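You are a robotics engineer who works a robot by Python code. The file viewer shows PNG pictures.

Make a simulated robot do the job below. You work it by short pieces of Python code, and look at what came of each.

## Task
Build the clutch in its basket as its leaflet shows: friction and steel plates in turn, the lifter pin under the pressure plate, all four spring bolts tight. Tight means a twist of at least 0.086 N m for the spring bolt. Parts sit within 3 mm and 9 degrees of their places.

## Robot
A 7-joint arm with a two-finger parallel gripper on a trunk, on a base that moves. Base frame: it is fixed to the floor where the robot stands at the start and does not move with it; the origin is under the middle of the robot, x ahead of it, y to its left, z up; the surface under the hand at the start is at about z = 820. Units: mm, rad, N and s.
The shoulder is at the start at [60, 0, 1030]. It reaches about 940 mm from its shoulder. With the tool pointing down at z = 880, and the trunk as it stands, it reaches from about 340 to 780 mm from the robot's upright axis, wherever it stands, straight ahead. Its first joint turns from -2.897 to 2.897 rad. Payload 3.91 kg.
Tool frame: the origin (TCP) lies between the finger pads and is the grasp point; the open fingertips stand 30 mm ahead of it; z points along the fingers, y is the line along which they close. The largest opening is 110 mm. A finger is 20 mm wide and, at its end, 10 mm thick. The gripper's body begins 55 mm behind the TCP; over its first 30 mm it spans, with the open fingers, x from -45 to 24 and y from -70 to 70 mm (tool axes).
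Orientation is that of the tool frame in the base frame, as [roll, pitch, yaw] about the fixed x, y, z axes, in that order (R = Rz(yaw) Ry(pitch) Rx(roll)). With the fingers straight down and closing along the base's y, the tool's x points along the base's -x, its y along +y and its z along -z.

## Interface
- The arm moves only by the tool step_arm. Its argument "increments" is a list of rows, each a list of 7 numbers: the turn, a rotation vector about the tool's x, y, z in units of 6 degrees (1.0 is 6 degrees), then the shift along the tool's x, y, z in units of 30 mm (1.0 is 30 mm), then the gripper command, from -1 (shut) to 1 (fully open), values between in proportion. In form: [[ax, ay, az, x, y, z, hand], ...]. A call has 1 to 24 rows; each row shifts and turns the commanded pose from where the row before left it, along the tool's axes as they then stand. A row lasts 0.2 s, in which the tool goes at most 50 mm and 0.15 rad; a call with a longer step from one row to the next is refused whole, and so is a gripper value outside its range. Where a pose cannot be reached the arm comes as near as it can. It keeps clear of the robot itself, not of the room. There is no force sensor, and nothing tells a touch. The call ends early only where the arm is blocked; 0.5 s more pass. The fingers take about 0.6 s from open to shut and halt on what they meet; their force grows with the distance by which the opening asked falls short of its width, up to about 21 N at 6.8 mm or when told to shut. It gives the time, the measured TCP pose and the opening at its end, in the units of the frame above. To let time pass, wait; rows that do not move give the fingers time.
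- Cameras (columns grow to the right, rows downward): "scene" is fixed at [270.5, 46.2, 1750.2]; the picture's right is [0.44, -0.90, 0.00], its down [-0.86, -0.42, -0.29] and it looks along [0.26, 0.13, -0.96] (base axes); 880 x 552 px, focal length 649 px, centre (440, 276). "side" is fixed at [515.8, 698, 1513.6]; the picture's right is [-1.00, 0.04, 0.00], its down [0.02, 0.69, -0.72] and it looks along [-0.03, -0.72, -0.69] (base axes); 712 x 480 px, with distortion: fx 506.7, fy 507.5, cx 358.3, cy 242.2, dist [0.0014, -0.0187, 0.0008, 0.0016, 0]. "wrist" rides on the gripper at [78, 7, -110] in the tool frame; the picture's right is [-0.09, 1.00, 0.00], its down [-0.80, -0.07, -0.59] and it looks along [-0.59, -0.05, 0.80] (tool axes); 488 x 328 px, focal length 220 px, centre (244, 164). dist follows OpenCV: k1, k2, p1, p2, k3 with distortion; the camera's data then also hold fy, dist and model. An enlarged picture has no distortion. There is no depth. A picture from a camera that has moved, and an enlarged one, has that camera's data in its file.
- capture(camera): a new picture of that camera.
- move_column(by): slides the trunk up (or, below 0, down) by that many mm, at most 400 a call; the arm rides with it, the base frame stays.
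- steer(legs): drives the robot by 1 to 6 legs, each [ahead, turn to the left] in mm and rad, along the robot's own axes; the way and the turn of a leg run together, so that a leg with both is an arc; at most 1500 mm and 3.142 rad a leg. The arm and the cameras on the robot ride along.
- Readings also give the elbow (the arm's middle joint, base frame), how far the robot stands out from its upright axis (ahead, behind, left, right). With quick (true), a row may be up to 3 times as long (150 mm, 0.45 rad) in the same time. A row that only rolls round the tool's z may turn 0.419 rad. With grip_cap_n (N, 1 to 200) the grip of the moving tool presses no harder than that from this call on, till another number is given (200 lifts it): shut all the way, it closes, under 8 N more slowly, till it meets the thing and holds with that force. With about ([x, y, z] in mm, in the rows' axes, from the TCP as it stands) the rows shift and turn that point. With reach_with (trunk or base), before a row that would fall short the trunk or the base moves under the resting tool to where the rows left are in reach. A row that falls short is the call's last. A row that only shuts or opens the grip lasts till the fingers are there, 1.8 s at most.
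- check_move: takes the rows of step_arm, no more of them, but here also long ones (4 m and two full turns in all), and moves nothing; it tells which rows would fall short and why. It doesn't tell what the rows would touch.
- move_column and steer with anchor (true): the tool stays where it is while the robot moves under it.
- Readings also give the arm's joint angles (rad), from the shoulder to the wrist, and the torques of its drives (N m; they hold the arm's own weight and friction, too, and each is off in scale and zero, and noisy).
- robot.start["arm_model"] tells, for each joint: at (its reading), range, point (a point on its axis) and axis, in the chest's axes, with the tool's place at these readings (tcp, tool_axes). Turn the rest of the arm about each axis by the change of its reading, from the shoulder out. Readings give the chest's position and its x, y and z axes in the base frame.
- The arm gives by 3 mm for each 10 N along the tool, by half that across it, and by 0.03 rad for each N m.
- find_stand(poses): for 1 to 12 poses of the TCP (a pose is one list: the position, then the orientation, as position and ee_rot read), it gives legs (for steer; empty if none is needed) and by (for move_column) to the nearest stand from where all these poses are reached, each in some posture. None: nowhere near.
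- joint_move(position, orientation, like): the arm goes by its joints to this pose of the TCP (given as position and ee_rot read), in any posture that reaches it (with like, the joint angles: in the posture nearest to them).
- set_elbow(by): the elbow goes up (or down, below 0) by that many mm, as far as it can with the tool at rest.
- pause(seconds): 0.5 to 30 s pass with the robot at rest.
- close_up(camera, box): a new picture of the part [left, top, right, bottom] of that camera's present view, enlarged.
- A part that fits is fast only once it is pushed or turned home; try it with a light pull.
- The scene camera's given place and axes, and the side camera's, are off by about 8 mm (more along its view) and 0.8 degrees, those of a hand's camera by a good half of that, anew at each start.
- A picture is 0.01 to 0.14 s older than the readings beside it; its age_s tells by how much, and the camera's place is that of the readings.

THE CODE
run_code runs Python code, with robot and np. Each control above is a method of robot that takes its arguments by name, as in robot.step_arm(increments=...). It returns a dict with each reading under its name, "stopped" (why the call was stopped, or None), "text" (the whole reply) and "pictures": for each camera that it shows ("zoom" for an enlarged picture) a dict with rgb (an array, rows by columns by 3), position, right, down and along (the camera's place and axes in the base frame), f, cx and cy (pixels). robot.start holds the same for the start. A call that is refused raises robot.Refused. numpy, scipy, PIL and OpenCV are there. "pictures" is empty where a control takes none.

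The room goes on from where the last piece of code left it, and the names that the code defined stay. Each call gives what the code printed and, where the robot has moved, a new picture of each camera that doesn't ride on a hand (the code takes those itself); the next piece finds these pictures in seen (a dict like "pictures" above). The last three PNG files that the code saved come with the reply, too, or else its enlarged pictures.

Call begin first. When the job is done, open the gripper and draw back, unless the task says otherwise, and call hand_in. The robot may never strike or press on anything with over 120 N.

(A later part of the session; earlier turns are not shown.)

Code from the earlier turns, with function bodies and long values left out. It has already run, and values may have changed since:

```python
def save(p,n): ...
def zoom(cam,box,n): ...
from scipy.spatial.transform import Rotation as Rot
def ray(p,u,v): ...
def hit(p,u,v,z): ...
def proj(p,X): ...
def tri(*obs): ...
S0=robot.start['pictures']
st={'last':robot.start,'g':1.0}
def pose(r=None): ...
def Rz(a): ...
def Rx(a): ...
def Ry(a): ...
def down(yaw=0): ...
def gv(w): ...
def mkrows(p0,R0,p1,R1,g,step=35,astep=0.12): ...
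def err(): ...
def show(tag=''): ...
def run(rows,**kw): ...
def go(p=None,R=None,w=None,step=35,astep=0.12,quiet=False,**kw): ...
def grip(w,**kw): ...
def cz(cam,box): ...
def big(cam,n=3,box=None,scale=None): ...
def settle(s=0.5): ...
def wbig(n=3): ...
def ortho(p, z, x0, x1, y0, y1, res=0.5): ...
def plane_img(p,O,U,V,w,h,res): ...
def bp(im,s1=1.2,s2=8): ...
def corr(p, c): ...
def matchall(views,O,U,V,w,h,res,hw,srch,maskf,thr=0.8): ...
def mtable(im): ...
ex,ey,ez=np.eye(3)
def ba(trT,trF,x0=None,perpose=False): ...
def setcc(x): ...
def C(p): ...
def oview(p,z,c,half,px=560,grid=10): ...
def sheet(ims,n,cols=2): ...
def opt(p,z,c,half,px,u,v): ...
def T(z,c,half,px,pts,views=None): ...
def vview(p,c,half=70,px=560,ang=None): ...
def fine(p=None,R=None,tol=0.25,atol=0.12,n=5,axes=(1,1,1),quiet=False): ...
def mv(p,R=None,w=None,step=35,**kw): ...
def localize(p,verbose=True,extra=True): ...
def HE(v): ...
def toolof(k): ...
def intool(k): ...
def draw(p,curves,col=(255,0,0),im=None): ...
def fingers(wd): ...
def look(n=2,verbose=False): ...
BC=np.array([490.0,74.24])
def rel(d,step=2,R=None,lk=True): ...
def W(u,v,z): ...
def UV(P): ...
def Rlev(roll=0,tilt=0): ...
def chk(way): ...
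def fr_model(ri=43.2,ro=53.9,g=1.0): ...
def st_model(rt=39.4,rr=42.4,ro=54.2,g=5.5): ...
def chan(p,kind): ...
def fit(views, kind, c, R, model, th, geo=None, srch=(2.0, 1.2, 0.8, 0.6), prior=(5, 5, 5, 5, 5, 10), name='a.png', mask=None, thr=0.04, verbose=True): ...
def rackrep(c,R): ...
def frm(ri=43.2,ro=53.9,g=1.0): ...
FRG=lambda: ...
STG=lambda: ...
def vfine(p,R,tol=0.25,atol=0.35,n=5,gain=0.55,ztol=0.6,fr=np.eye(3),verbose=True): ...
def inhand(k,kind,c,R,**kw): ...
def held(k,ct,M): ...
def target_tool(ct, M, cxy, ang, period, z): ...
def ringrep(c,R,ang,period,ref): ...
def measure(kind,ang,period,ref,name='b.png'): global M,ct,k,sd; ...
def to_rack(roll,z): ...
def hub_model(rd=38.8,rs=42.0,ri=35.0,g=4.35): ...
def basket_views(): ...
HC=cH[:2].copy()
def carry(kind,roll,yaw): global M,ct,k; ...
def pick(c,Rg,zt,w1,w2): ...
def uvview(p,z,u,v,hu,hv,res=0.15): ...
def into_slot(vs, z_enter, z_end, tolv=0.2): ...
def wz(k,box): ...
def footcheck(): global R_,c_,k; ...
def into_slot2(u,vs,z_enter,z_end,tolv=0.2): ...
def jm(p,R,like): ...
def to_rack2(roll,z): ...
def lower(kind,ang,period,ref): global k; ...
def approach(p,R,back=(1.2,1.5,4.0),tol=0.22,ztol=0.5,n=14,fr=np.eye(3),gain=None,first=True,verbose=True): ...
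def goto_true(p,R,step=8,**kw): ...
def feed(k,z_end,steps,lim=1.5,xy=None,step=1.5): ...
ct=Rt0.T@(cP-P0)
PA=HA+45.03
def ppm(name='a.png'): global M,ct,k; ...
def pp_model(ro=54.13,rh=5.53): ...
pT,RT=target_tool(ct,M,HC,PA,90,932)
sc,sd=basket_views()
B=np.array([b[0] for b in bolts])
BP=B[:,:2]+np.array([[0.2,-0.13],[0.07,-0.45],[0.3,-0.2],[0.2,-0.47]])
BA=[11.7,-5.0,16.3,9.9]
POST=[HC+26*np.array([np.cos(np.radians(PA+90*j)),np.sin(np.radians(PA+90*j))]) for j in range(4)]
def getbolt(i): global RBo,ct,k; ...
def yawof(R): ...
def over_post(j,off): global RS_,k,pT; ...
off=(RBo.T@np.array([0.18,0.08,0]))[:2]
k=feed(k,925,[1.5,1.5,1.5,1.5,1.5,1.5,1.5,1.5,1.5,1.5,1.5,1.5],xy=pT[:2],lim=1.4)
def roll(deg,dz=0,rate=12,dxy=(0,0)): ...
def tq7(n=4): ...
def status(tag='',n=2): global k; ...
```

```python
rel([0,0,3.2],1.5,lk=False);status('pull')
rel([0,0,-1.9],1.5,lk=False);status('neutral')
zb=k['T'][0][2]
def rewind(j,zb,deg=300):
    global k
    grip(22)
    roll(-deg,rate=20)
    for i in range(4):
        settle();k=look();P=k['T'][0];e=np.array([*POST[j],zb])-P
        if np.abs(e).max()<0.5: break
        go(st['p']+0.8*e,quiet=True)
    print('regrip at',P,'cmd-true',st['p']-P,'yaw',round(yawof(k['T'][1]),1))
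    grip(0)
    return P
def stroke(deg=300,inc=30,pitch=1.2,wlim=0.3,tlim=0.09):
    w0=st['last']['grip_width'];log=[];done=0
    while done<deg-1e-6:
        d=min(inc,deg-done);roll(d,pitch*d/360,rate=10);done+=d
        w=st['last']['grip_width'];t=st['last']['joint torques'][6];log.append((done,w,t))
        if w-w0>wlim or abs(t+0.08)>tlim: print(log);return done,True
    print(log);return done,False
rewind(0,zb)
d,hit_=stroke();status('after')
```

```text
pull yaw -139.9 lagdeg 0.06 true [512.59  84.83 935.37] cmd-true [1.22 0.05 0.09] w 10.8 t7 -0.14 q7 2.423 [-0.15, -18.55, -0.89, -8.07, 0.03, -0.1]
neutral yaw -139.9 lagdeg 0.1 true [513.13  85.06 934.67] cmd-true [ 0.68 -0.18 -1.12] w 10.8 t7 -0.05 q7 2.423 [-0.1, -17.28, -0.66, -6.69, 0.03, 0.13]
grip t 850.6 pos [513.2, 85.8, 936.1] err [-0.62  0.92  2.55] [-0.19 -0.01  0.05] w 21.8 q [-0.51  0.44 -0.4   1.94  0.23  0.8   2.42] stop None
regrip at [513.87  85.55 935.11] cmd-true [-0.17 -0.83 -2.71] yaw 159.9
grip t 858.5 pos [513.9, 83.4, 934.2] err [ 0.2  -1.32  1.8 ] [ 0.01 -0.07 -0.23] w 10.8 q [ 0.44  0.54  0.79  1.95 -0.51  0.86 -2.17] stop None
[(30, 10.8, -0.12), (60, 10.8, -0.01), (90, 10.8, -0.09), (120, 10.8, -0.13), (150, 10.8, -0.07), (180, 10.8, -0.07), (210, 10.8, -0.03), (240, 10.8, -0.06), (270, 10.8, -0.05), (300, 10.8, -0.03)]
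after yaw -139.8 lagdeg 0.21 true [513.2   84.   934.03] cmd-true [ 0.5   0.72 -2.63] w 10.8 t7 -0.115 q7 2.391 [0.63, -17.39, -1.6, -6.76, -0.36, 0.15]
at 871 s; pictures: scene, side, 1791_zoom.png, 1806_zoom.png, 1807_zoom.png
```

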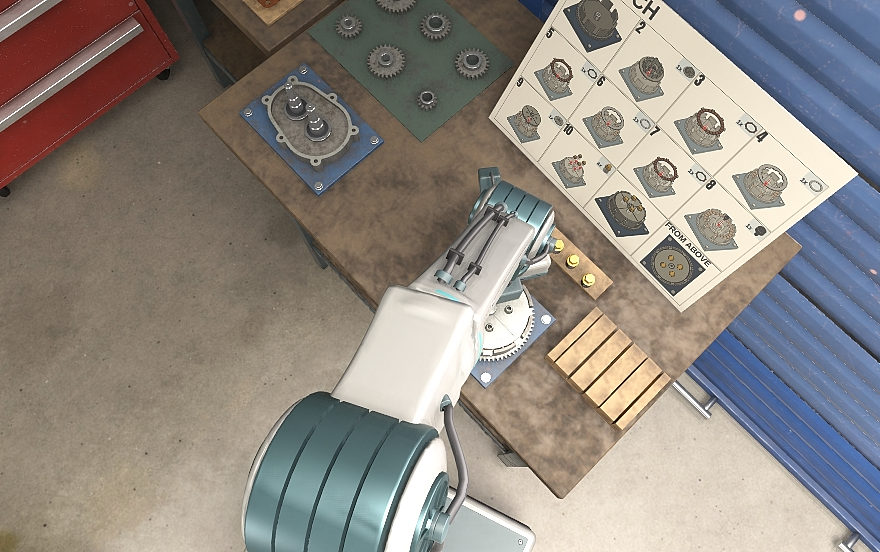

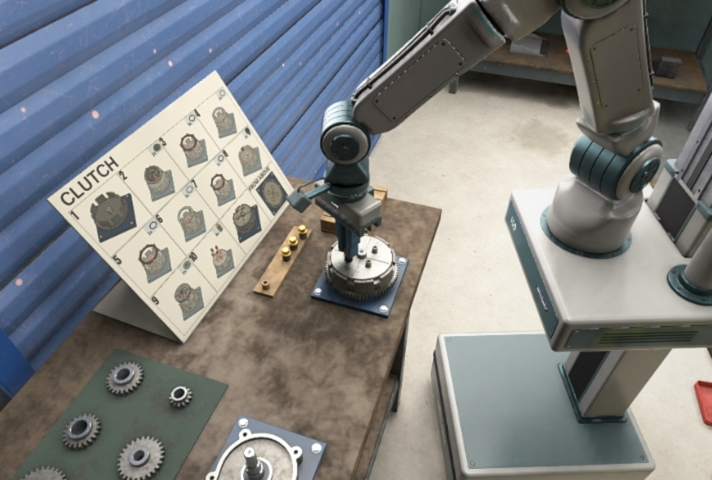

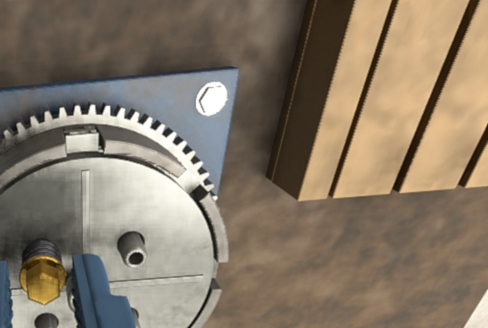

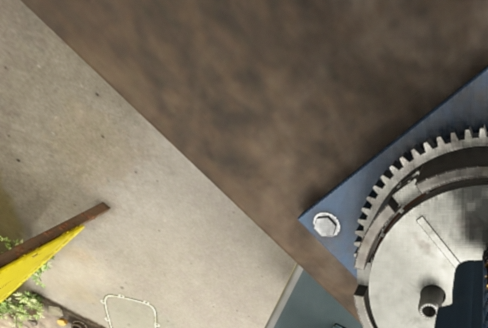

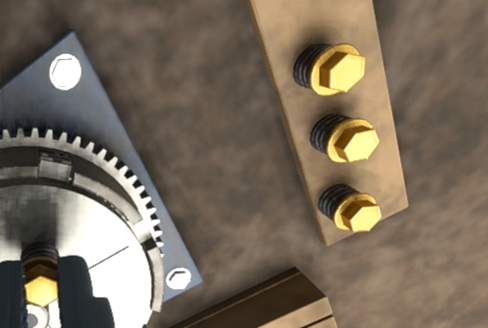

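```python
def hex_model(af=5.9):
    P=[];N=[]
    for j in range(6):
        a=np.radians(30+60*j);e=np.array([np.cos(a),np.sin(a),0]);n=np.array([-e[1],e[0],0])
        for t in np.linspace(-2.4,2.4,7): P.append(af*e+t*n);N.append(e)
    return np.array(P),np.array(N)
grip(22);go(st['p']+[0,0,45],step=8,quiet=True)
roll(-240,rate=20)
settle();k=look(3);z6=wz(k,[205,75,287,130]);sd=C(dict(cz('side',[305,215,424,295]),cam='side'))
cP,RP=fit([k,sd],'S',[*HC,881.3],Rz(PA),pp_model,0,name=None,srch=(1.2,0.8,0.6));ringrep(cP,RP,PA,90,HC)
sheet([oview(v,909.8,POST[0],14,420,5) for v in (z6,sd)]+[vview(sd,[*POST[0],895],21,420,ang=0)],'a.png',3)
save(sd,'b.png')
```

```text
grip t 871.7 pos [513.9, 84.9, 933.0] err [0.2  0.18 1.6 ] [0.28 0.08 0.16] w 21.9 q [-0.53  0.45 -0.43  1.94  0.26  0.8   2.39] stop None
fit n [105, 96] inl 189 med 0.102 d [ 0.34 -0.52  0.13 -0.05  0.03 -0.51]
ring centre [490.14  73.45 881.43] off [ 0.52 -0.33] turn off -0.51 tilt [0.01 0.06]
at 877 s; pictures: scene, side, a.png, b.png
```

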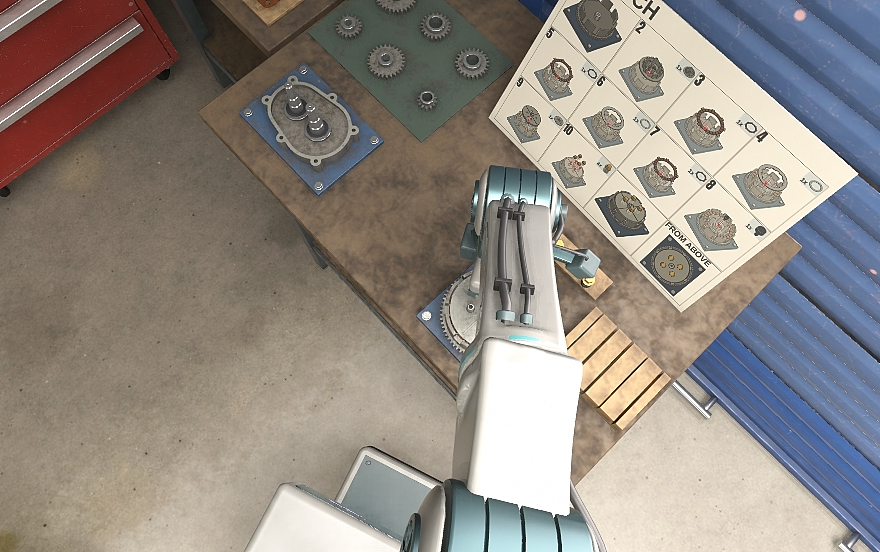

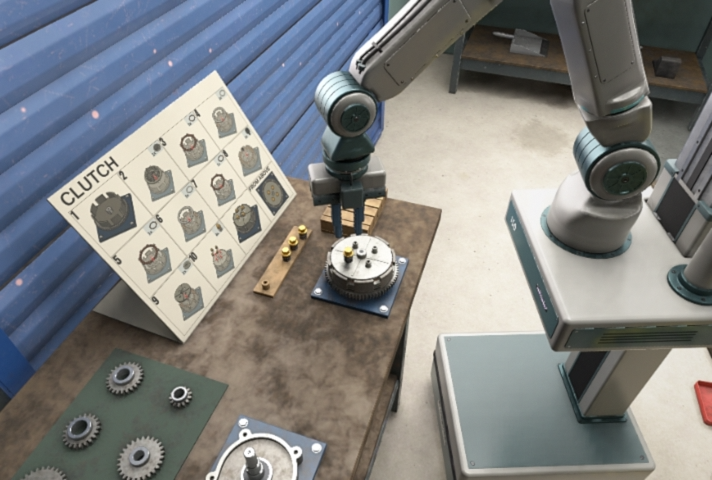

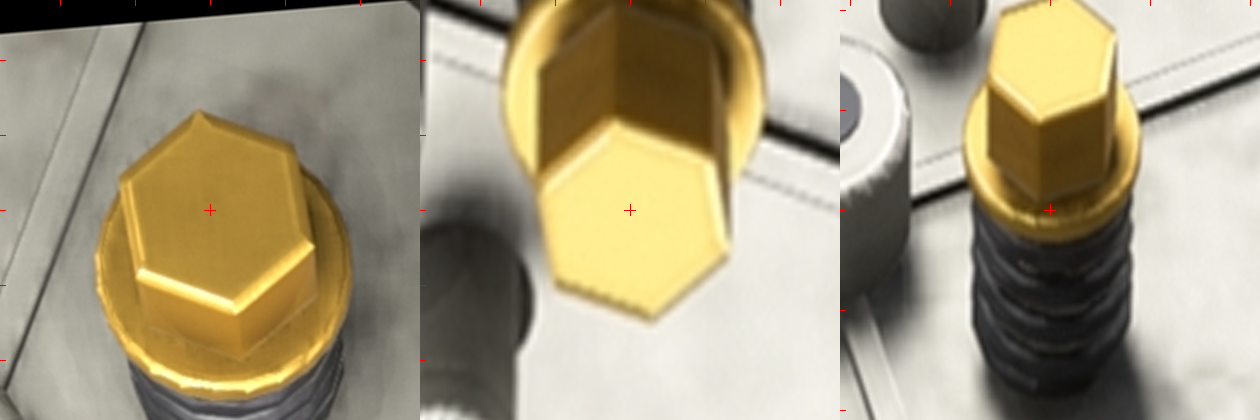

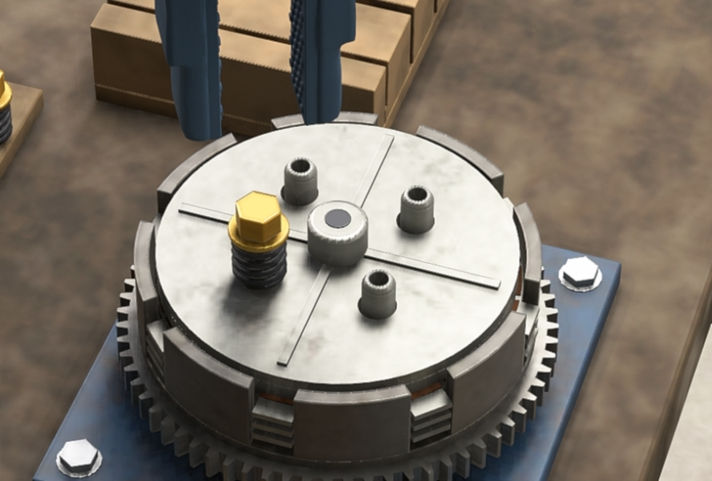

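```python
POST[0]=POST[0]+[0.3,-0.3]
roll(-60,rate=20)
def seat_on(j,zb):
    global k
    for i in range(5):
        settle();k=look();P=k['T'][0];e=np.array([*POST[j],zb])-P
        if np.abs(e).max()<0.5: break
        if e[2]<-12: go(st['p']+e+[0,0,9],step=8,quiet=True)
        else: go(st['p']+(0.8 if np.abs(e).max()<2 else 1)*e,step=3,quiet=True)
    print('regrip at',P,'cmd-true',st['p']-P,'yaw',round(yawof(k['T'][1]),1))
    assert np.abs(e).max()<1.2
    grip(0)
def rewind(j,zb,deg=300):
    grip(22);roll(-deg,rate=20);seat_on(j,zb)
seat_on(0,933.4);tot=600
for s in range(4):
    d,hit_=stroke(inc=30 if s<2 else 20,pitch=1.0,tlim=0.11);tot+=d;status(tot)
    if hit_: break
    rewind(0,935.1-tot/360)
save(wz(k,[205,90,287,160]),'b.png')
```

```text
regrip at [513.92  84.53 933.13] cmd-true [ 0.47  0.42 -2.42] yaw 159.9
grip t 883.9 pos [514.9, 84.6, 933.0] err [ 0.51 -0.36  2.29] [-0.17  0.12 -0.11] w 11.1 q [ 0.26  0.48  0.55  1.94 -0.34  0.81 -2.31] stop None
[(30, 11.1, -0.02), (60, 11.1, -0.1), (90, 11.1, -0.03), (120, 11.1, -0.04), (150, 11.1, -0.04), (180, 11.1, -0.1), (210, 11.1, -0.08), (240, 11.1, -0.16), (270, 11.1, -0.06), (300, 11.1, -0.03)]
900 yaw -139.8 lagdeg 0.21 true [513.99  84.92 933.17] cmd-true [ 0.39  0.04 -3.29] w 11.1 t7 -0.115 q7 2.285 [-0.5, -17.58, -1.77, -7.38, 0.13, -0.08]
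grip t 899.1 pos [514.7, 84.6, 933.0] err [ 0.31 -0.36  3.12] [0.21 0.25 0.11] w 21.9 q [-0.68  0.5  -0.62  1.94  0.39  0.83  2.28] stop None
regrip at [513.32  84.36 932.72] cmd-true [ 0.82 -0.4  -3.79] yaw 160.0
grip t 904.7 pos [514.2, 83.8, 933.9] err [ 0.05 -0.16  4.97] [-0.19  0.07  0.  ] w 11.0 q [ 0.29  0.49  0.59  1.94 -0.37  0.82 -2.29] stop None
[(30, 11.0, -0.06), (60, 11.0, -0.11), (90, 11.0, -0.07), (120, 11.0, -0.07), (150, 11.0, -0.12), (180, 11.0, -0.13), (210, 11.0, -0.09), (240, 11.0, -0.14), (270, 11.0, -0.08), (300, 11.0, -0.03)]
1200 yaw -139.8 lagdeg 0.17 true [513.24  83.52 932.92] cmd-true [ 0.9   0.44 -4.82] w 11.0 t7 -0.105 q7 2.283 [-0.14, -17.73, -2.07, -7.22, 0.04, -0.04]
grip t 918.2 pos [514.0, 83.1, 932.1] err [-0.15 -0.86  4.  ] [0.07 0.06 0.22] w 22.0 q [-0.68  0.49 -0.63  1.94  0.39  0.83  2.28] stop None
regrip at [513.56  85.19 931.26] cmd-true [ 0.63 -1.22 -3.73] yaw 160.0
grip t 926.7 pos [514.1, 85.1, 931.4] err [-0.09  1.13  3.87] [ 0.12 -0.1  -0.17] w 11.2 q [ 0.3   0.49  0.6   1.95 -0.37  0.81 -2.29] stop None
[(20, 11.2, -0.05), (40, 11.2, -0.01), (60, 11.2, -0.11), (80, 11.2, -0.04), (100, 11.2, -0.05), (120, 11.2, -0.03), (140, 11.2, -0.08), (160, 11.2, 0.0), (180, 11.2, -0.02), (200, 11.2, -0.01), (220, 11.2, 0.03), (240, 11.3, 0.0), (260, 11.3, 0.0), (280, 11.2, 0.11)]
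1480 yaw -119.7 lagdeg 0.25 true [513.77  83.49 932.06] cmd-true [ 0.41  0.48 -5.3 ] w 11.2 t7 -0.07 q7 1.979 [0.04, -16.07, -1.32, -6.22, 0.13, 0.01]
at 939 s; pictures: scene, side, b.png
```

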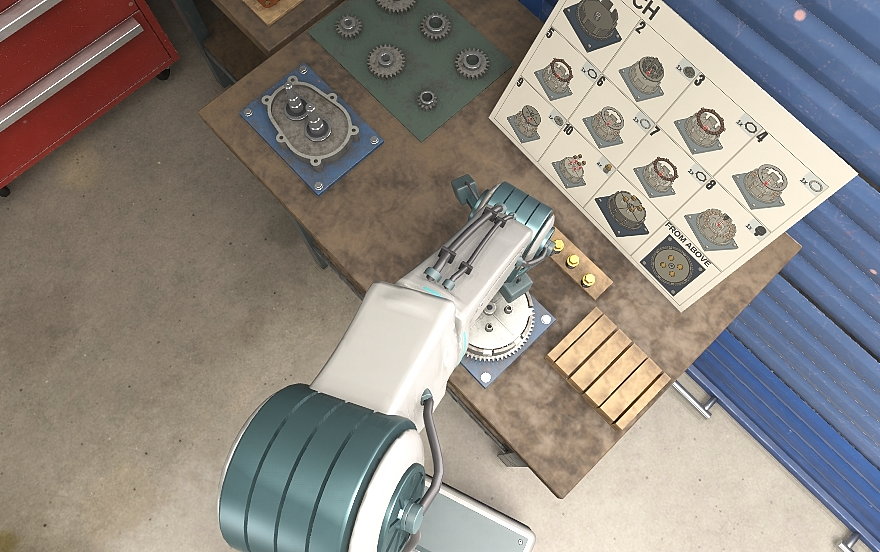

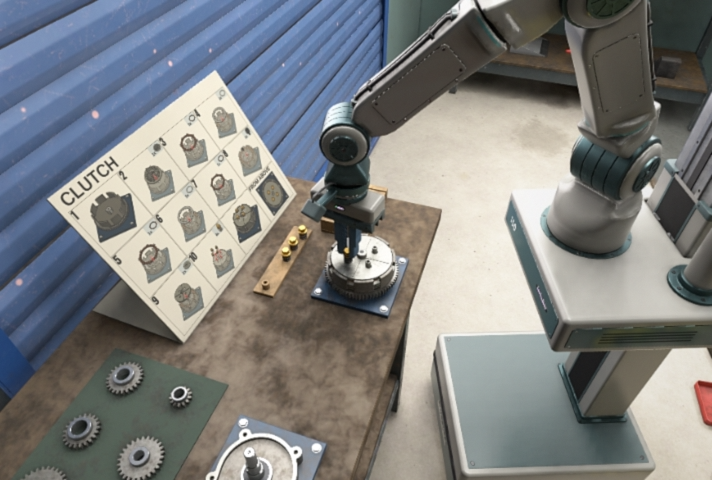

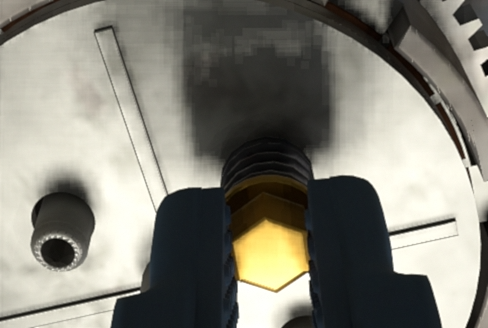

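```python
def plate_z():
    k=look(3);sd=C(dict(cz('side',[305,215,424,295]),cam='side'))
    c_,R_=fit([k,sd],'S',[*HC,881.5]+np.array([0.4,-0.2,0]),Rz(PA),pp_model,0,name=None,srch=(2,1.2,0.8,0.6));ringrep(c_,R_,PA,90,HC)
plate_z()
rel([0,0,-1.5],1,lk=False);status('pushed');plate_z()
for i in range(4):
    roll(10,0.03,rate=5);tot+=10
    a=[(st['last']['joint torques'][6],st['last']['grip_width'])]
    for m in range(3): settle();a.append((st['last']['joint torques'][6],st['last']['grip_width']))
    print(tot,a,round(st['last']['ee_rot'][2]*57.296-(yawof(st['R'])+180),2))
    if np.mean([x[0] for x in a])>0.06 or a[-1][1]>11.7: break
```

```text
fit n [74, 74] inl 136 med 0.068 d [-0.03  0.71  0.02 -0.35  0.16 -0.14]
ring centre [489.69  74.22 881.52] off [0.07 0.43] turn off -0.14 tilt [-0.    0.38]
pushed yaw -119.7 lagdeg 0.33 true [514.12  83.36 931.86] cmd-true [ 0.07  0.61 -6.61] w 11.2 t7 0.0 q7 1.974 [0.62, -15.35, -1.9, -5.65, -0.11, -0.17]
fit n [75, 75] inl 137 med 0.074 d [ 0.04  0.51 -0.09 -0.12  0.36 -0.16]
ring centre [489.84  74.07 881.41] off [0.22 0.28] turn off -0.16 tilt [0.28 0.26]
1490 [(0.1, 11.4), (-0.02, 11.4), (-0.01, 11.3), (0.03, 11.3)] 0.19
1500 [(0.09, 12.3), (-0.02, 12.3), (0.0, 12.3), (-0.01, 12.3)] 0.11
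at 945 s; pictures: scene, side, 1936_zoom.png, 1937_zoom.png, 1938_zoom.png
```

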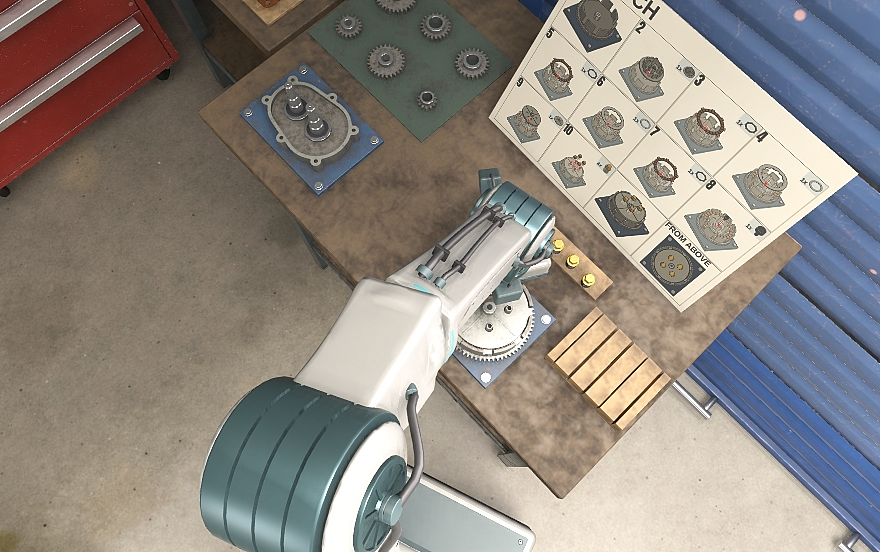

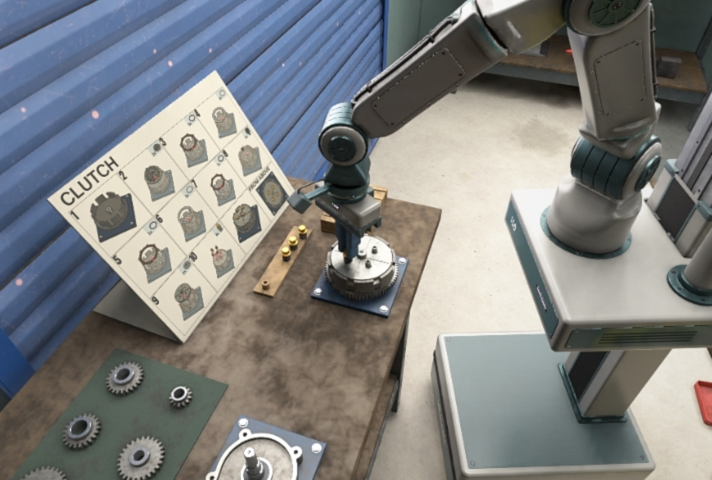

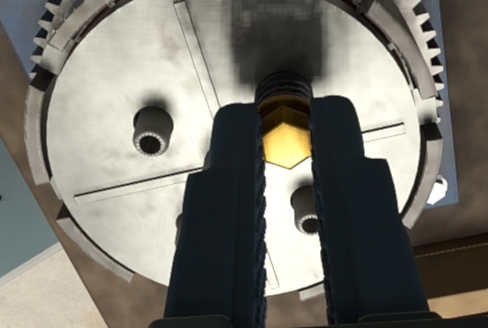

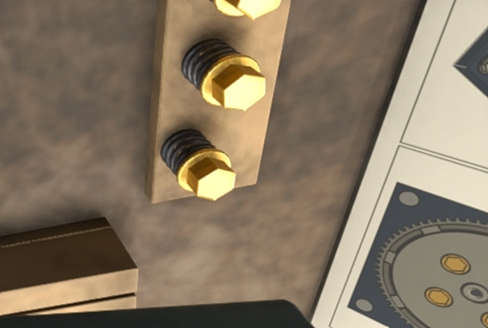

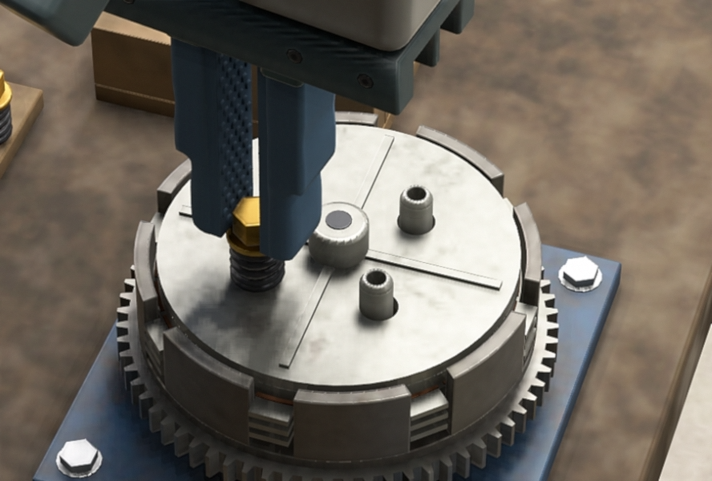

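```python
rel([0,0,1.0],1,lk=False)
grip(22);go(st['p']+[0,0,45],step=8,quiet=True)
roll(-140,rate=20)
go(st['p']+[0,0,30],quiet=True)
def aside(): jm([540,-120,1050],down(30),[0.3,0.2,0,1.9,0,1.0,-0.7])
aside()
def post_model(r=2.85):
    P=[];N=[]
    for a in np.radians(np.arange(0,360,12)):
        e=np.array([np.cos(a),np.sin(a),0]);P.append(r*e);N.append(-e)
    return np.array(P),np.array(N)
sc,sd=basket_views()
cP,RP=fit([sc,sd],'S',[*HC,881.4],Rz(PA),pp_model,0,name=None,srch=(1.5,1.2,0.8,0.6));ringrep(cP,RP,PA,90,HC)
sheet([oview(v,892.7,HC,40,600) for v in (sc,sd)],'a.png')
sheet([oview(v,907.85,POST[0],14,420,5) for v in (sc,sd)]+[vview(sd,[*POST[0],895],21,420,ang=0)],'b.png',3)
```

```text
grip t 947.3 pos [514.1, 84.6, 932.2] err [-0.09  0.63  6.01] [0.12 0.18 0.28] w 22.3 q [-0.68  0.49 -0.62  1.94  0.39  0.83  2.28] stop None
jm t 953.5 pos [540.3, -120.3, 1049.6] err [ 0.3 -0.3 -0.4] [-0.   -0.07  0.11] w 22.3 q [ 0.25  0.34  0.01  1.68 -0.    1.11 -0.77] stop None
fit n [102, 91] inl 182 med 0.083 d [ 0.62  0.24 -0.13 -0.28  0.22  0.17]
ring centre [490.08  74.27 881.27] off [0.46 0.48] turn off 0.17 tilt [0.09 0.34]
at 954 s; pictures: scene, side, a.png, b.png
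```

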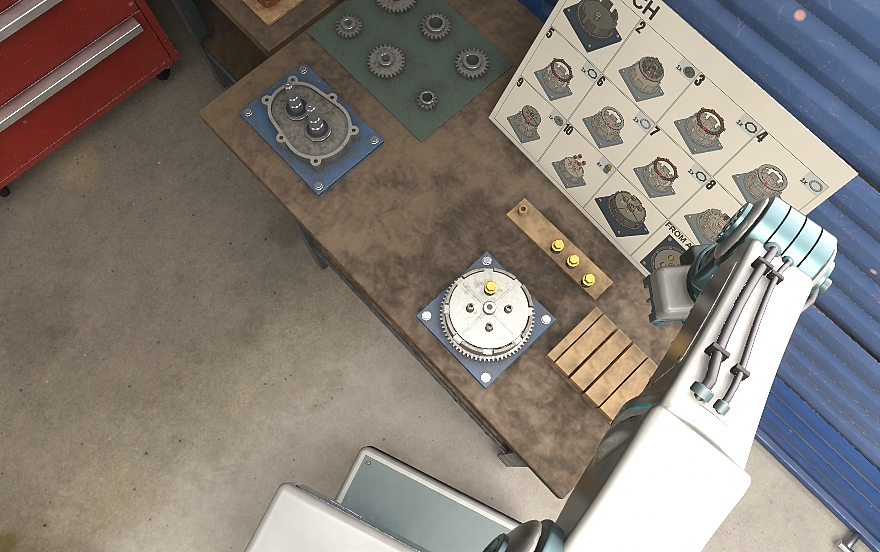

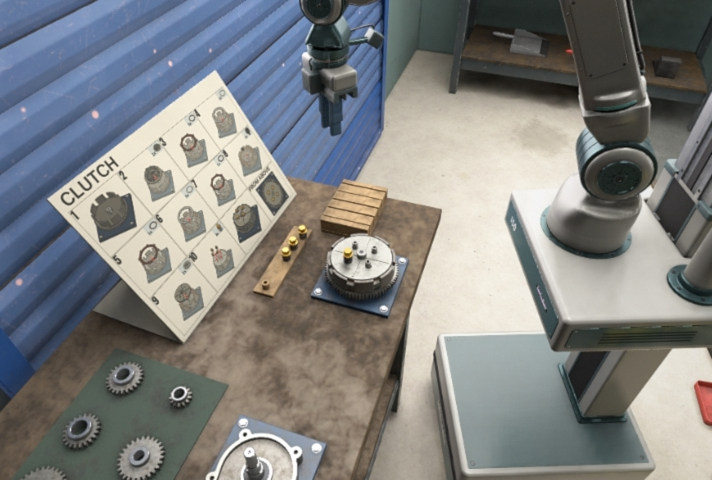

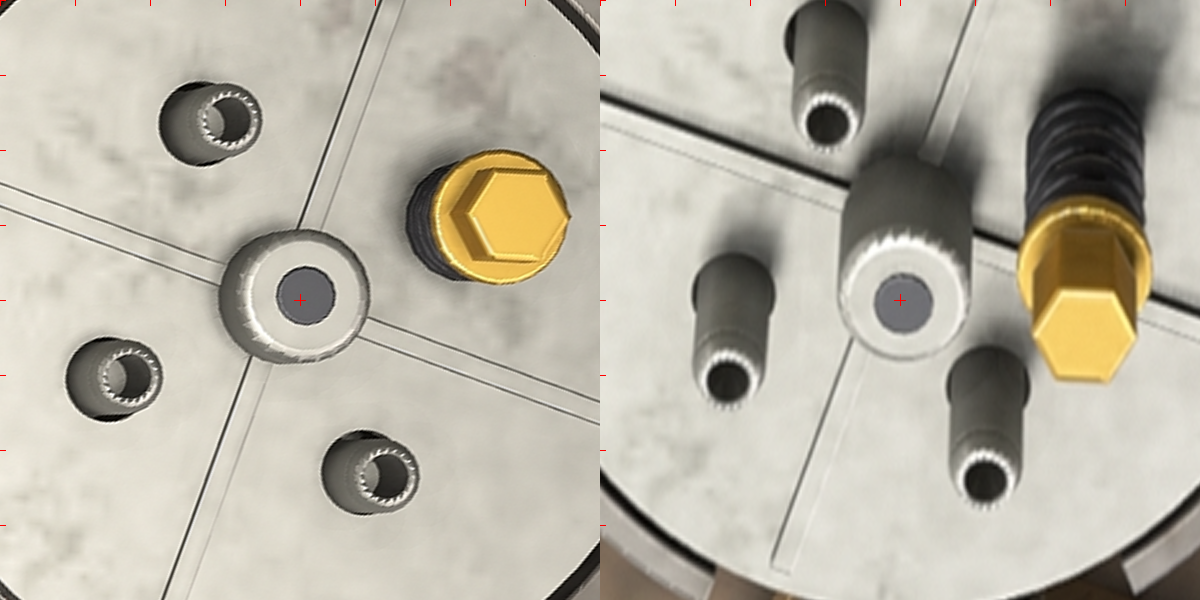

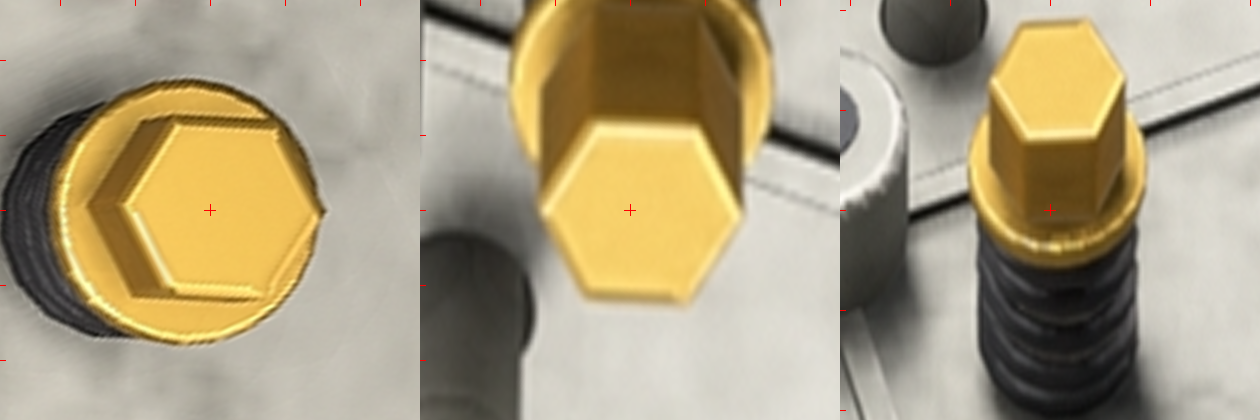

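```python
POST[0]=POST[0]+[0.87,0.05];POST[1]=HC+[-9.33,23.8];POST[2]=HC+[-22.73,-10.53];POST[3]=HC+[11.67,-23.67]
def start_bolt(i,j):
    global k,off
    getbolt(i)
    off=np.array([ct[0],-0.12]);print('off',ct)
    over_post(j,off)
    k=feed(k,932,[1.5]*10,xy=pT[:2],lim=1.7)
start_bolt(1,2)
save(C(dict(cz('side',[300,205,419,285]),cam='side')),'a.png')
```

```text
a 0 res [0.44 0.35 0.13] [-0.05 -0.06  0.  ] cmd-true [ 0.73 -0.94  0.3 ]
grip t 959.8 pos [631.8, 24.6, 878.2] err [-0.13  0.05 -0.23] [ 0.04 -0.14  0.04] w 11.0 q [ 0.04  0.74  0.13  1.55 -0.11  0.85 -0.83] stop None
grip at [631.24  25.43 878.35] [ 0.01 -0.05 -0.02]
[631.42  24.26 933.31] 11.0
off [ 0.54  0.24 23.55]
 t 968.4 pos [466.8, 61.8, 953.8] err [-0.08 -1.46  1.8 ] [-0.05 -0.04  0.23] w 10.9 q [ 0.33  0.33  0.56  2.09 -0.25  0.78 -2.41] stop None
 a 0 res [-0.59 -0.29  0.54] [-0.21  0.04  0.06] cmd-true [ 0.51  0.5  -0.21]
 a 1 res [-0.17  0.3  -0.04] [-0.2   0.04  0.06] cmd-true [ 0.68  0.2  -0.17]
[466.8   62.8  943.47] z lag -0.0 [-0.52, -14.09, 2.55, -6.54, 0.02, 0.01, -0.08] 10.9
[465.64  63.44 942.22] z lag -0.26 [-0.11, -13.55, 2.65, -6.37, 0.03, 0.0, -0.08] 10.9
[466.49  63.89 941.07] z lag -0.61 [-0.05, -14.07, 2.76, -6.41, 0.01, 0.01, -0.06] 10.9
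[466.11  62.7  939.77] z lag -0.81 [-0.33, -13.69, 2.52, -6.54, 0.05, 0.01, -0.08] 10.9
[465.83  63.84 938.28] z lag -0.82 [-0.01, -14.11, 2.63, -6.54, 0.02, 0.01, -0.12] 10.9
[466.28  63.1  935.62] z lag 0.35 [-0.43, -14.12, 2.68, -6.81, 0.03, -0.05, -0.08] 10.9
[466.25  63.13 935.42] z lag -0.96 [-0.16, -13.24, 2.36, -5.79, 0.03, -0.06, -0.1] 10.9
[466.38  63.34 935.28] z lag -2.32 [-0.1, -12.31, 2.59, -5.86, 0.06, -0.51, -0.14] 10.9
at 982 s; pictures: scene, side, b.png, a.png
```

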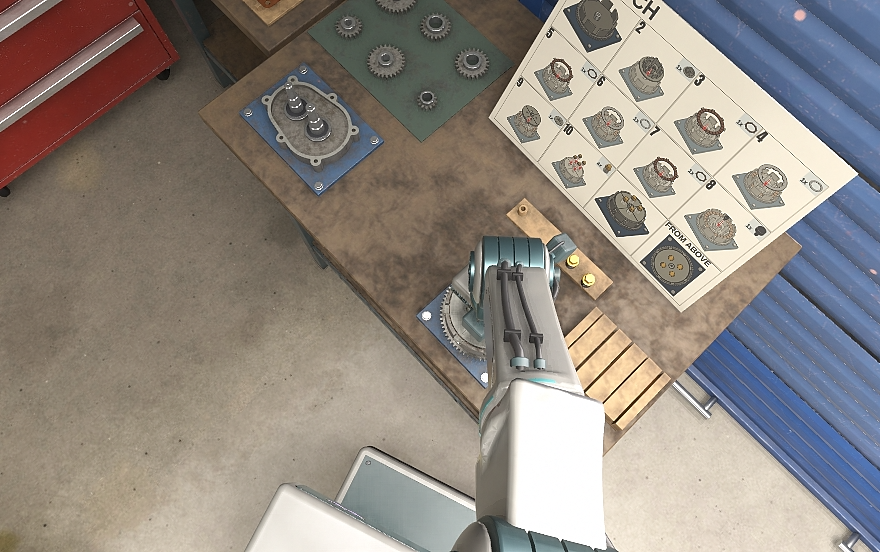

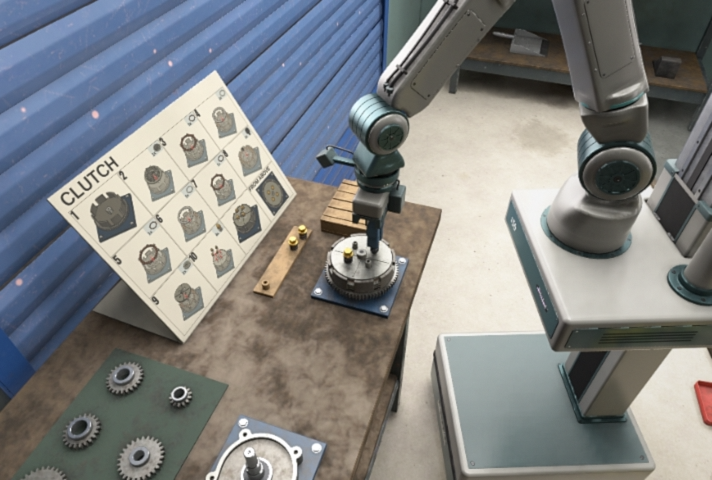

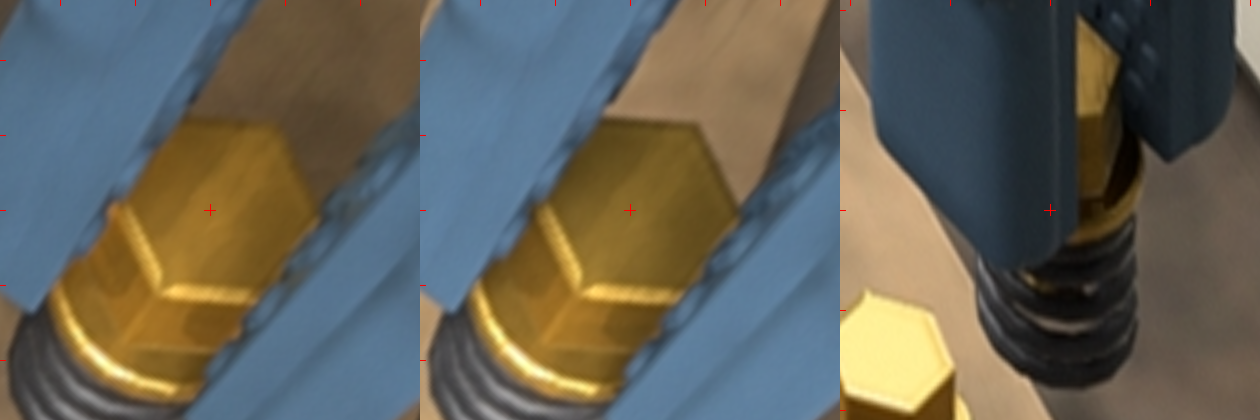

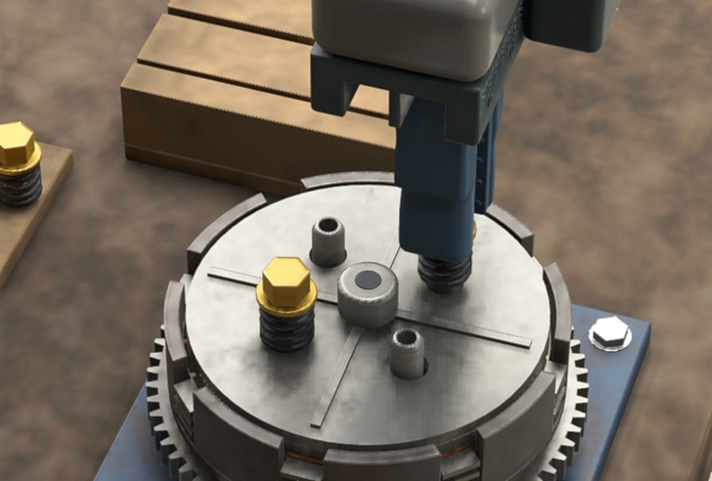

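```python
def stroke(deg=300,inc=30,pitch=2.0,wlim=0.55,off=None):
    w0=st['last']['grip_width'];log=[];done=0
    while done<deg-1e-6:
        d=min(inc,deg-done);dxy=(0,0)
        if off is not None:
            o=st['R']@np.array([off[0],off[1],0]);dxy=(o-Rz(-d)@o)[:2]
        roll(d,pitch*d/360,rate=10 if inc>15 else 5,dxy=dxy);done+=d
        w=st['last']['grip_width'];t=st['last']['joint torques'][6];log.append((done,w,t))
        if t>0.04 or w-w0>0.2: inc=min(inc,8)
        if w-w0>wlim: print(log);return done,True
    print(log);return done,False
def screw(j,off,smax=7):
    global tot
    tot=0
    for s in range(smax):
        d,hit_=stroke(inc=30 if s<4 else 15,off=off if s==0 else None,pitch=1.2 if s==0 else 2.2);tot+=d;status(tot,1)
        if hit_: return True
        if s==0: rel([0,0,1.2],lk=False)
        rewind(j,max(935.2-tot/360,931.2))
    return False
rel([0,0,0.7],lk=False)
print(screw(2,off,1))
save(wz(k,[205,90,287,160]),'b.png');save(C(dict(cz('side',[300,205,419,285]),cam='side')),'a.png')
```

```text
[(30, 10.9, 0.0), (60, 10.9, -0.12), (90, 10.9, -0.05), (120, 10.9, -0.02), (150, 10.9, -0.08), (180, 10.9, -0.09), (210, 10.9, -0.06), (240, 10.9, -0.13), (270, 10.9, -0.09), (300, 10.9, -0.14)]
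300 yaw -140.0 lagdeg -0.01 true [466.82  62.34 934.36] cmd-true [ 0.93  1.03 -1.87] w 10.9 t7 -0.05 q7 2.335 [0.49, -14.03, -1.38, -7.2, -0.06, -0.7]
grip t 994.5 pos [467.2, 62.1, 934.8] err [-0.55 -1.28  1.11] [ 0.21  0.25 -0.01] w 21.9 q [-0.62  0.36 -0.55  2.1   0.28  0.74  2.33] stop None
regrip at [467.21  63.12 934.21] cmd-true [ 0.61 -0.11 -1.29] yaw 160.1
grip t 1001.2 pos [467.9, 62.4, 934.8] err [ 0.08 -0.61  1.88] [-0.12 -0.08  0.  ] w 10.9 q [ 0.33  0.36  0.56  2.11 -0.29  0.74 -2.37] stop None
False
at 1001 s; pictures: scene, side, b.png, a.png
```

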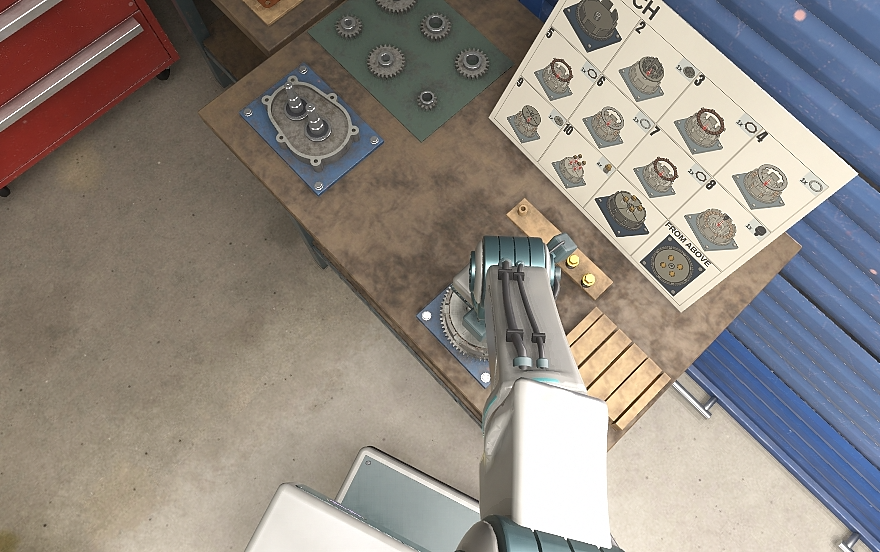

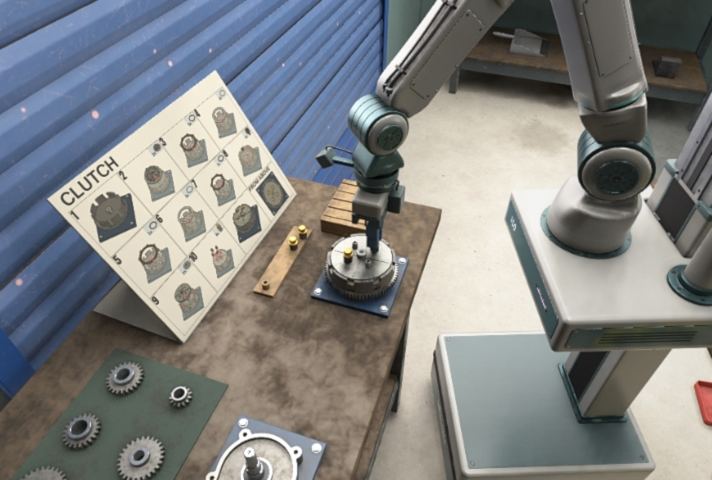

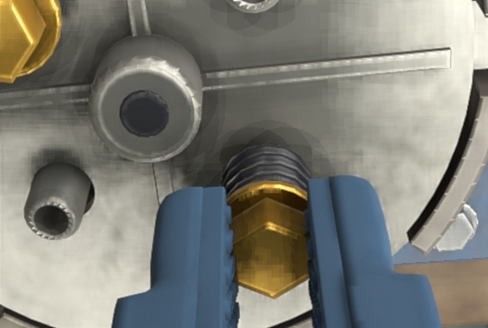

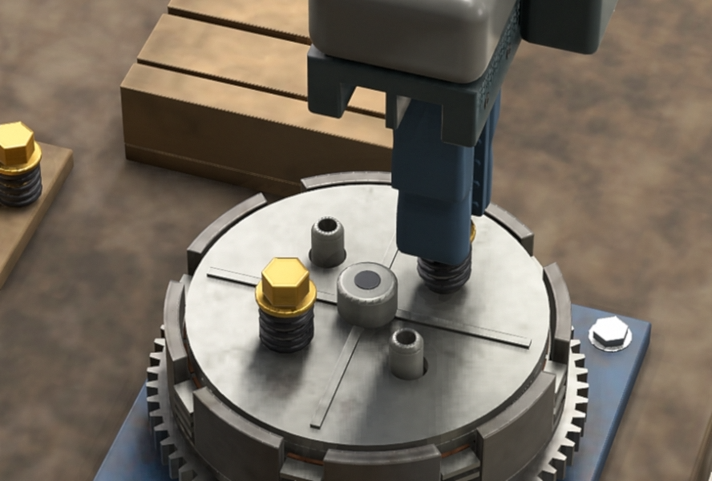

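```python
def screw_on(j,smax=6):
    global tot
    for s in range(smax):
        d,hit_=stroke(inc=30 if tot<1200 else 15,pitch=2.2);tot+=d;status(tot,1)
        if hit_: return True
        rewind(j,max(935.2-tot/360,931.2))
    return False
print(screw_on(2))
save(wz(k,[205,90,287,160]),'b.png');save(C(dict(cz('side',[300,205,419,285]),cam='side')),'a.png')
```

```text
[(30, 10.9, -0.08), (60, 10.9, -0.04), (90, 10.9, -0.09), (120, 10.9, -0.1), (150, 10.9, -0.03), (180, 10.9, -0.06), (210, 10.9, -0.11), (240, 10.9, -0.13), (270, 10.9, -0.03), (300, 10.9, -0.02)]
600 yaw -140.1 lagdeg -0.09 true [466.49  62.75 933.07] cmd-true [ 1.33  0.26 -1.98] w 10.9 t7 -0.06 q7 2.34 [0.24, -12.05, -0.93, -4.07, -0.21, 0.17]
grip t 1013.0 pos [466.4, 63.2, 932.8] err [-1.42  0.19  1.71] [-0.12  0.2  -0.12] w 22.3 q [-0.61  0.36 -0.54  2.11  0.27  0.73  2.34] stop None
regrip at [466.98  62.97 933.58] cmd-true [ 0.39 -0.02 -0.52] yaw 160.1
grip t 1021.5 pos [468.1, 62.3, 933.7] err [ 0.74 -0.65  0.65] [-0.27  0.04  0.  ] w 10.8 q [ 0.33  0.37  0.56  2.11 -0.29  0.74 -2.37] stop None
[(30, 10.8, -0.04), (60, 10.8, -0.02), (90, 10.8, -0.05), (120, 10.8, -0.02), (150, 10.8, -0.09), (180, 10.8, -0.14), (210, 10.8, -0.14), (240, 10.8, -0.06), (270, 10.8, -0.04), (300, 10.8, -0.08)]
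900 yaw -140.2 lagdeg -0.15 true [466.51  62.64 932.3 ] cmd-true [ 0.85  0.31 -1.08] w 10.8 t7 -0.04 q7 2.337 [-0.02, -11.98, -0.72, -4.96, 0.01, -0.15]
grip t 1032.6 pos [466.7, 62.7, 931.6] err [-0.66 -0.25  0.38] [ 0.08 -0.15 -0.18] w 22.0 q [-0.62  0.37 -0.54  2.12  0.28  0.73  2.34] stop None
regrip at [467.26  63.2  932.59] cmd-true [1.05 0.41 1.04] yaw 160.1
grip t 1038.5 pos [467.3, 62.3, 933.0] err [-1.01 -1.31 -0.63] [-0.01 -0.3   0.12] w 10.8 q [ 0.35  0.37  0.59  2.11 -0.31  0.73 -2.35] stop None
[(30, 10.8, -0.1), (60, 10.8, -0.01), (90, 10.8, -0.12), (120, 10.8, -0.1), (150, 10.8, -0.14), (180, 10.8, -0.04), (210, 10.8, -0.11), (240, 10.8, -0.03), (270, 10.8, -0.03), (300, 10.8, -0.11)]
1200 yaw -140.2 lagdeg -0.23 true [467.5   62.81 931.51] cmd-true [0.82 0.8  0.28] w 10.8 t7 -0.05 q7 2.327 [0.97, -12.53, -1.64, -5.99, -0.27, -0.36]
grip t 1049.8 pos [468.5, 63.0, 930.3] err [ 0.19 -0.61 -1.49] [ 0.11  0.1  -0.35] w 22.0 q [-0.62  0.38 -0.56  2.11  0.3   0.73  2.32] stop None
regrip at [467.16  63.05 931.72] cmd-true [0.05 0.36 2.18] yaw 159.8
grip t 1055.4 pos [468.9, 62.8, 931.0] err [ 1.69 -0.61 -2.9 ] [-0.13 -0.08 -0.17] w 11.3 q [ 0.35  0.38  0.59  2.11 -0.31  0.74 -2.35] stop None
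[(15, 11.3, -0.09), (30, 11.3, -0.07), (45, 11.3, -0.09), (60, 11.3, -0.11), (75, 11.3, -0.11), (90, 11.3, -0.1), (105, 11.3, -0.07), (120, 11.2, -0.06), (135, 11.2, -0.1), (150, 11.2, -0.05), (165, 11.2, -0.08), (180, 11.2, -0.11), (195, 11.2, -0.13), (210, 11.2, 0.0), (225, 11.2, -0.07), (240, 11.2, -0.06), (255, 11.3, 0.0), (270, 11.4, 0.09), (278, 11.4, 0.07), (286, 11.3, 0.11), (294, 12.2, 0.04)]
1494 yaw -133.7 lagdeg 0.25 true [466.29  62.42 932.29] cmd-true [ 0.92  0.99 -0.19] w 12.2 t7 0.03 q7 2.248 [0.95, -15.26, -1.91, -7.85, -0.21, -0.51]
True
at 1075 s; pictures: scene, side, b.png, a.png
```

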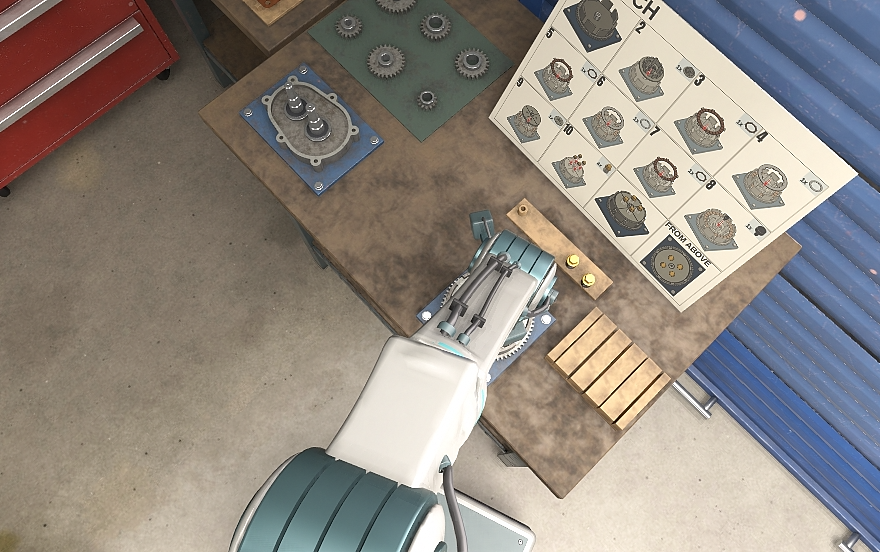

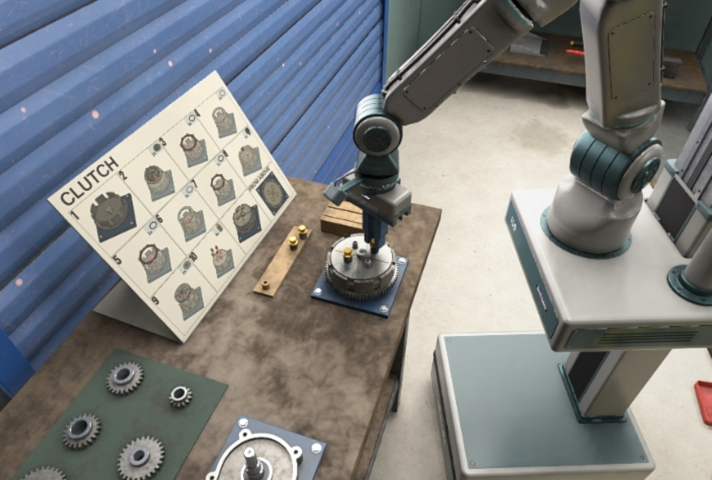

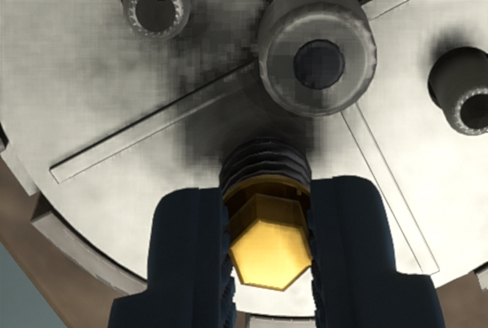

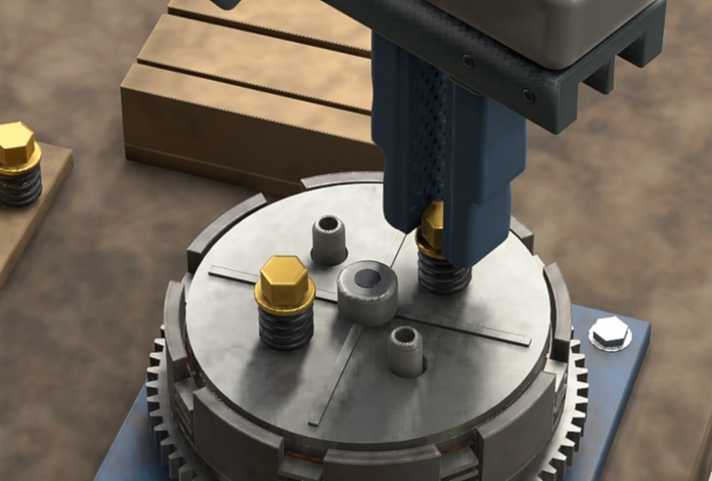

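```python
def leave():
    grip(22);go(st['p']+[0,0,45],step=8,quiet=True)
    roll(-(30-yawof(st['R'])) if False else -140,rate=20)
    go(st['p']+[0,0,30],quiet=True);aside()
def survey():
    global sc,sd
    sc,sd=basket_views()
    cP,RP=fit([sc,sd],'S',[*BC,881.4],Rz(PA),pp_model,0,name=None,srch=(1.5,1.2,0.8,0.6));ringrep(cP,RP,PA,90,BC)
    sheet([oview(v,892.7,HC,40,600) for v in (sc,sd)],'a.png')
    sheet([oview(v,907.9,HC,40,600) for v in (sc,sd)],'b.png')
leave();survey()
```

```text
grip t 1076.5 pos [467.0, 63.2, 932.8] err [-0.21 -0.21  0.7 ] [-0.18 -0.19  0.18] w 21.9 q [-0.58  0.36 -0.49  2.11  0.25  0.72  2.26] stop None
jm t 1082.5 pos [539.9, -120.5, 1049.0] err [-0.1 -0.5 -1. ] [ 0.22  0.26 -0.12] w 21.9 q [ 0.25  0.35  0.01  1.68  0.    1.12 -0.77] stop None
fit n [95, 88] inl 172 med 0.081 d [-0.35 -0.12 -0.13 -0.24  0.15 -0.12]
ring centre [489.73  73.99 881.27] off [-0.27 -0.25] turn off -0.12 tilt [0.03 0.28]
at 1083 s; pictures: scene, side, a.png, b.png
```

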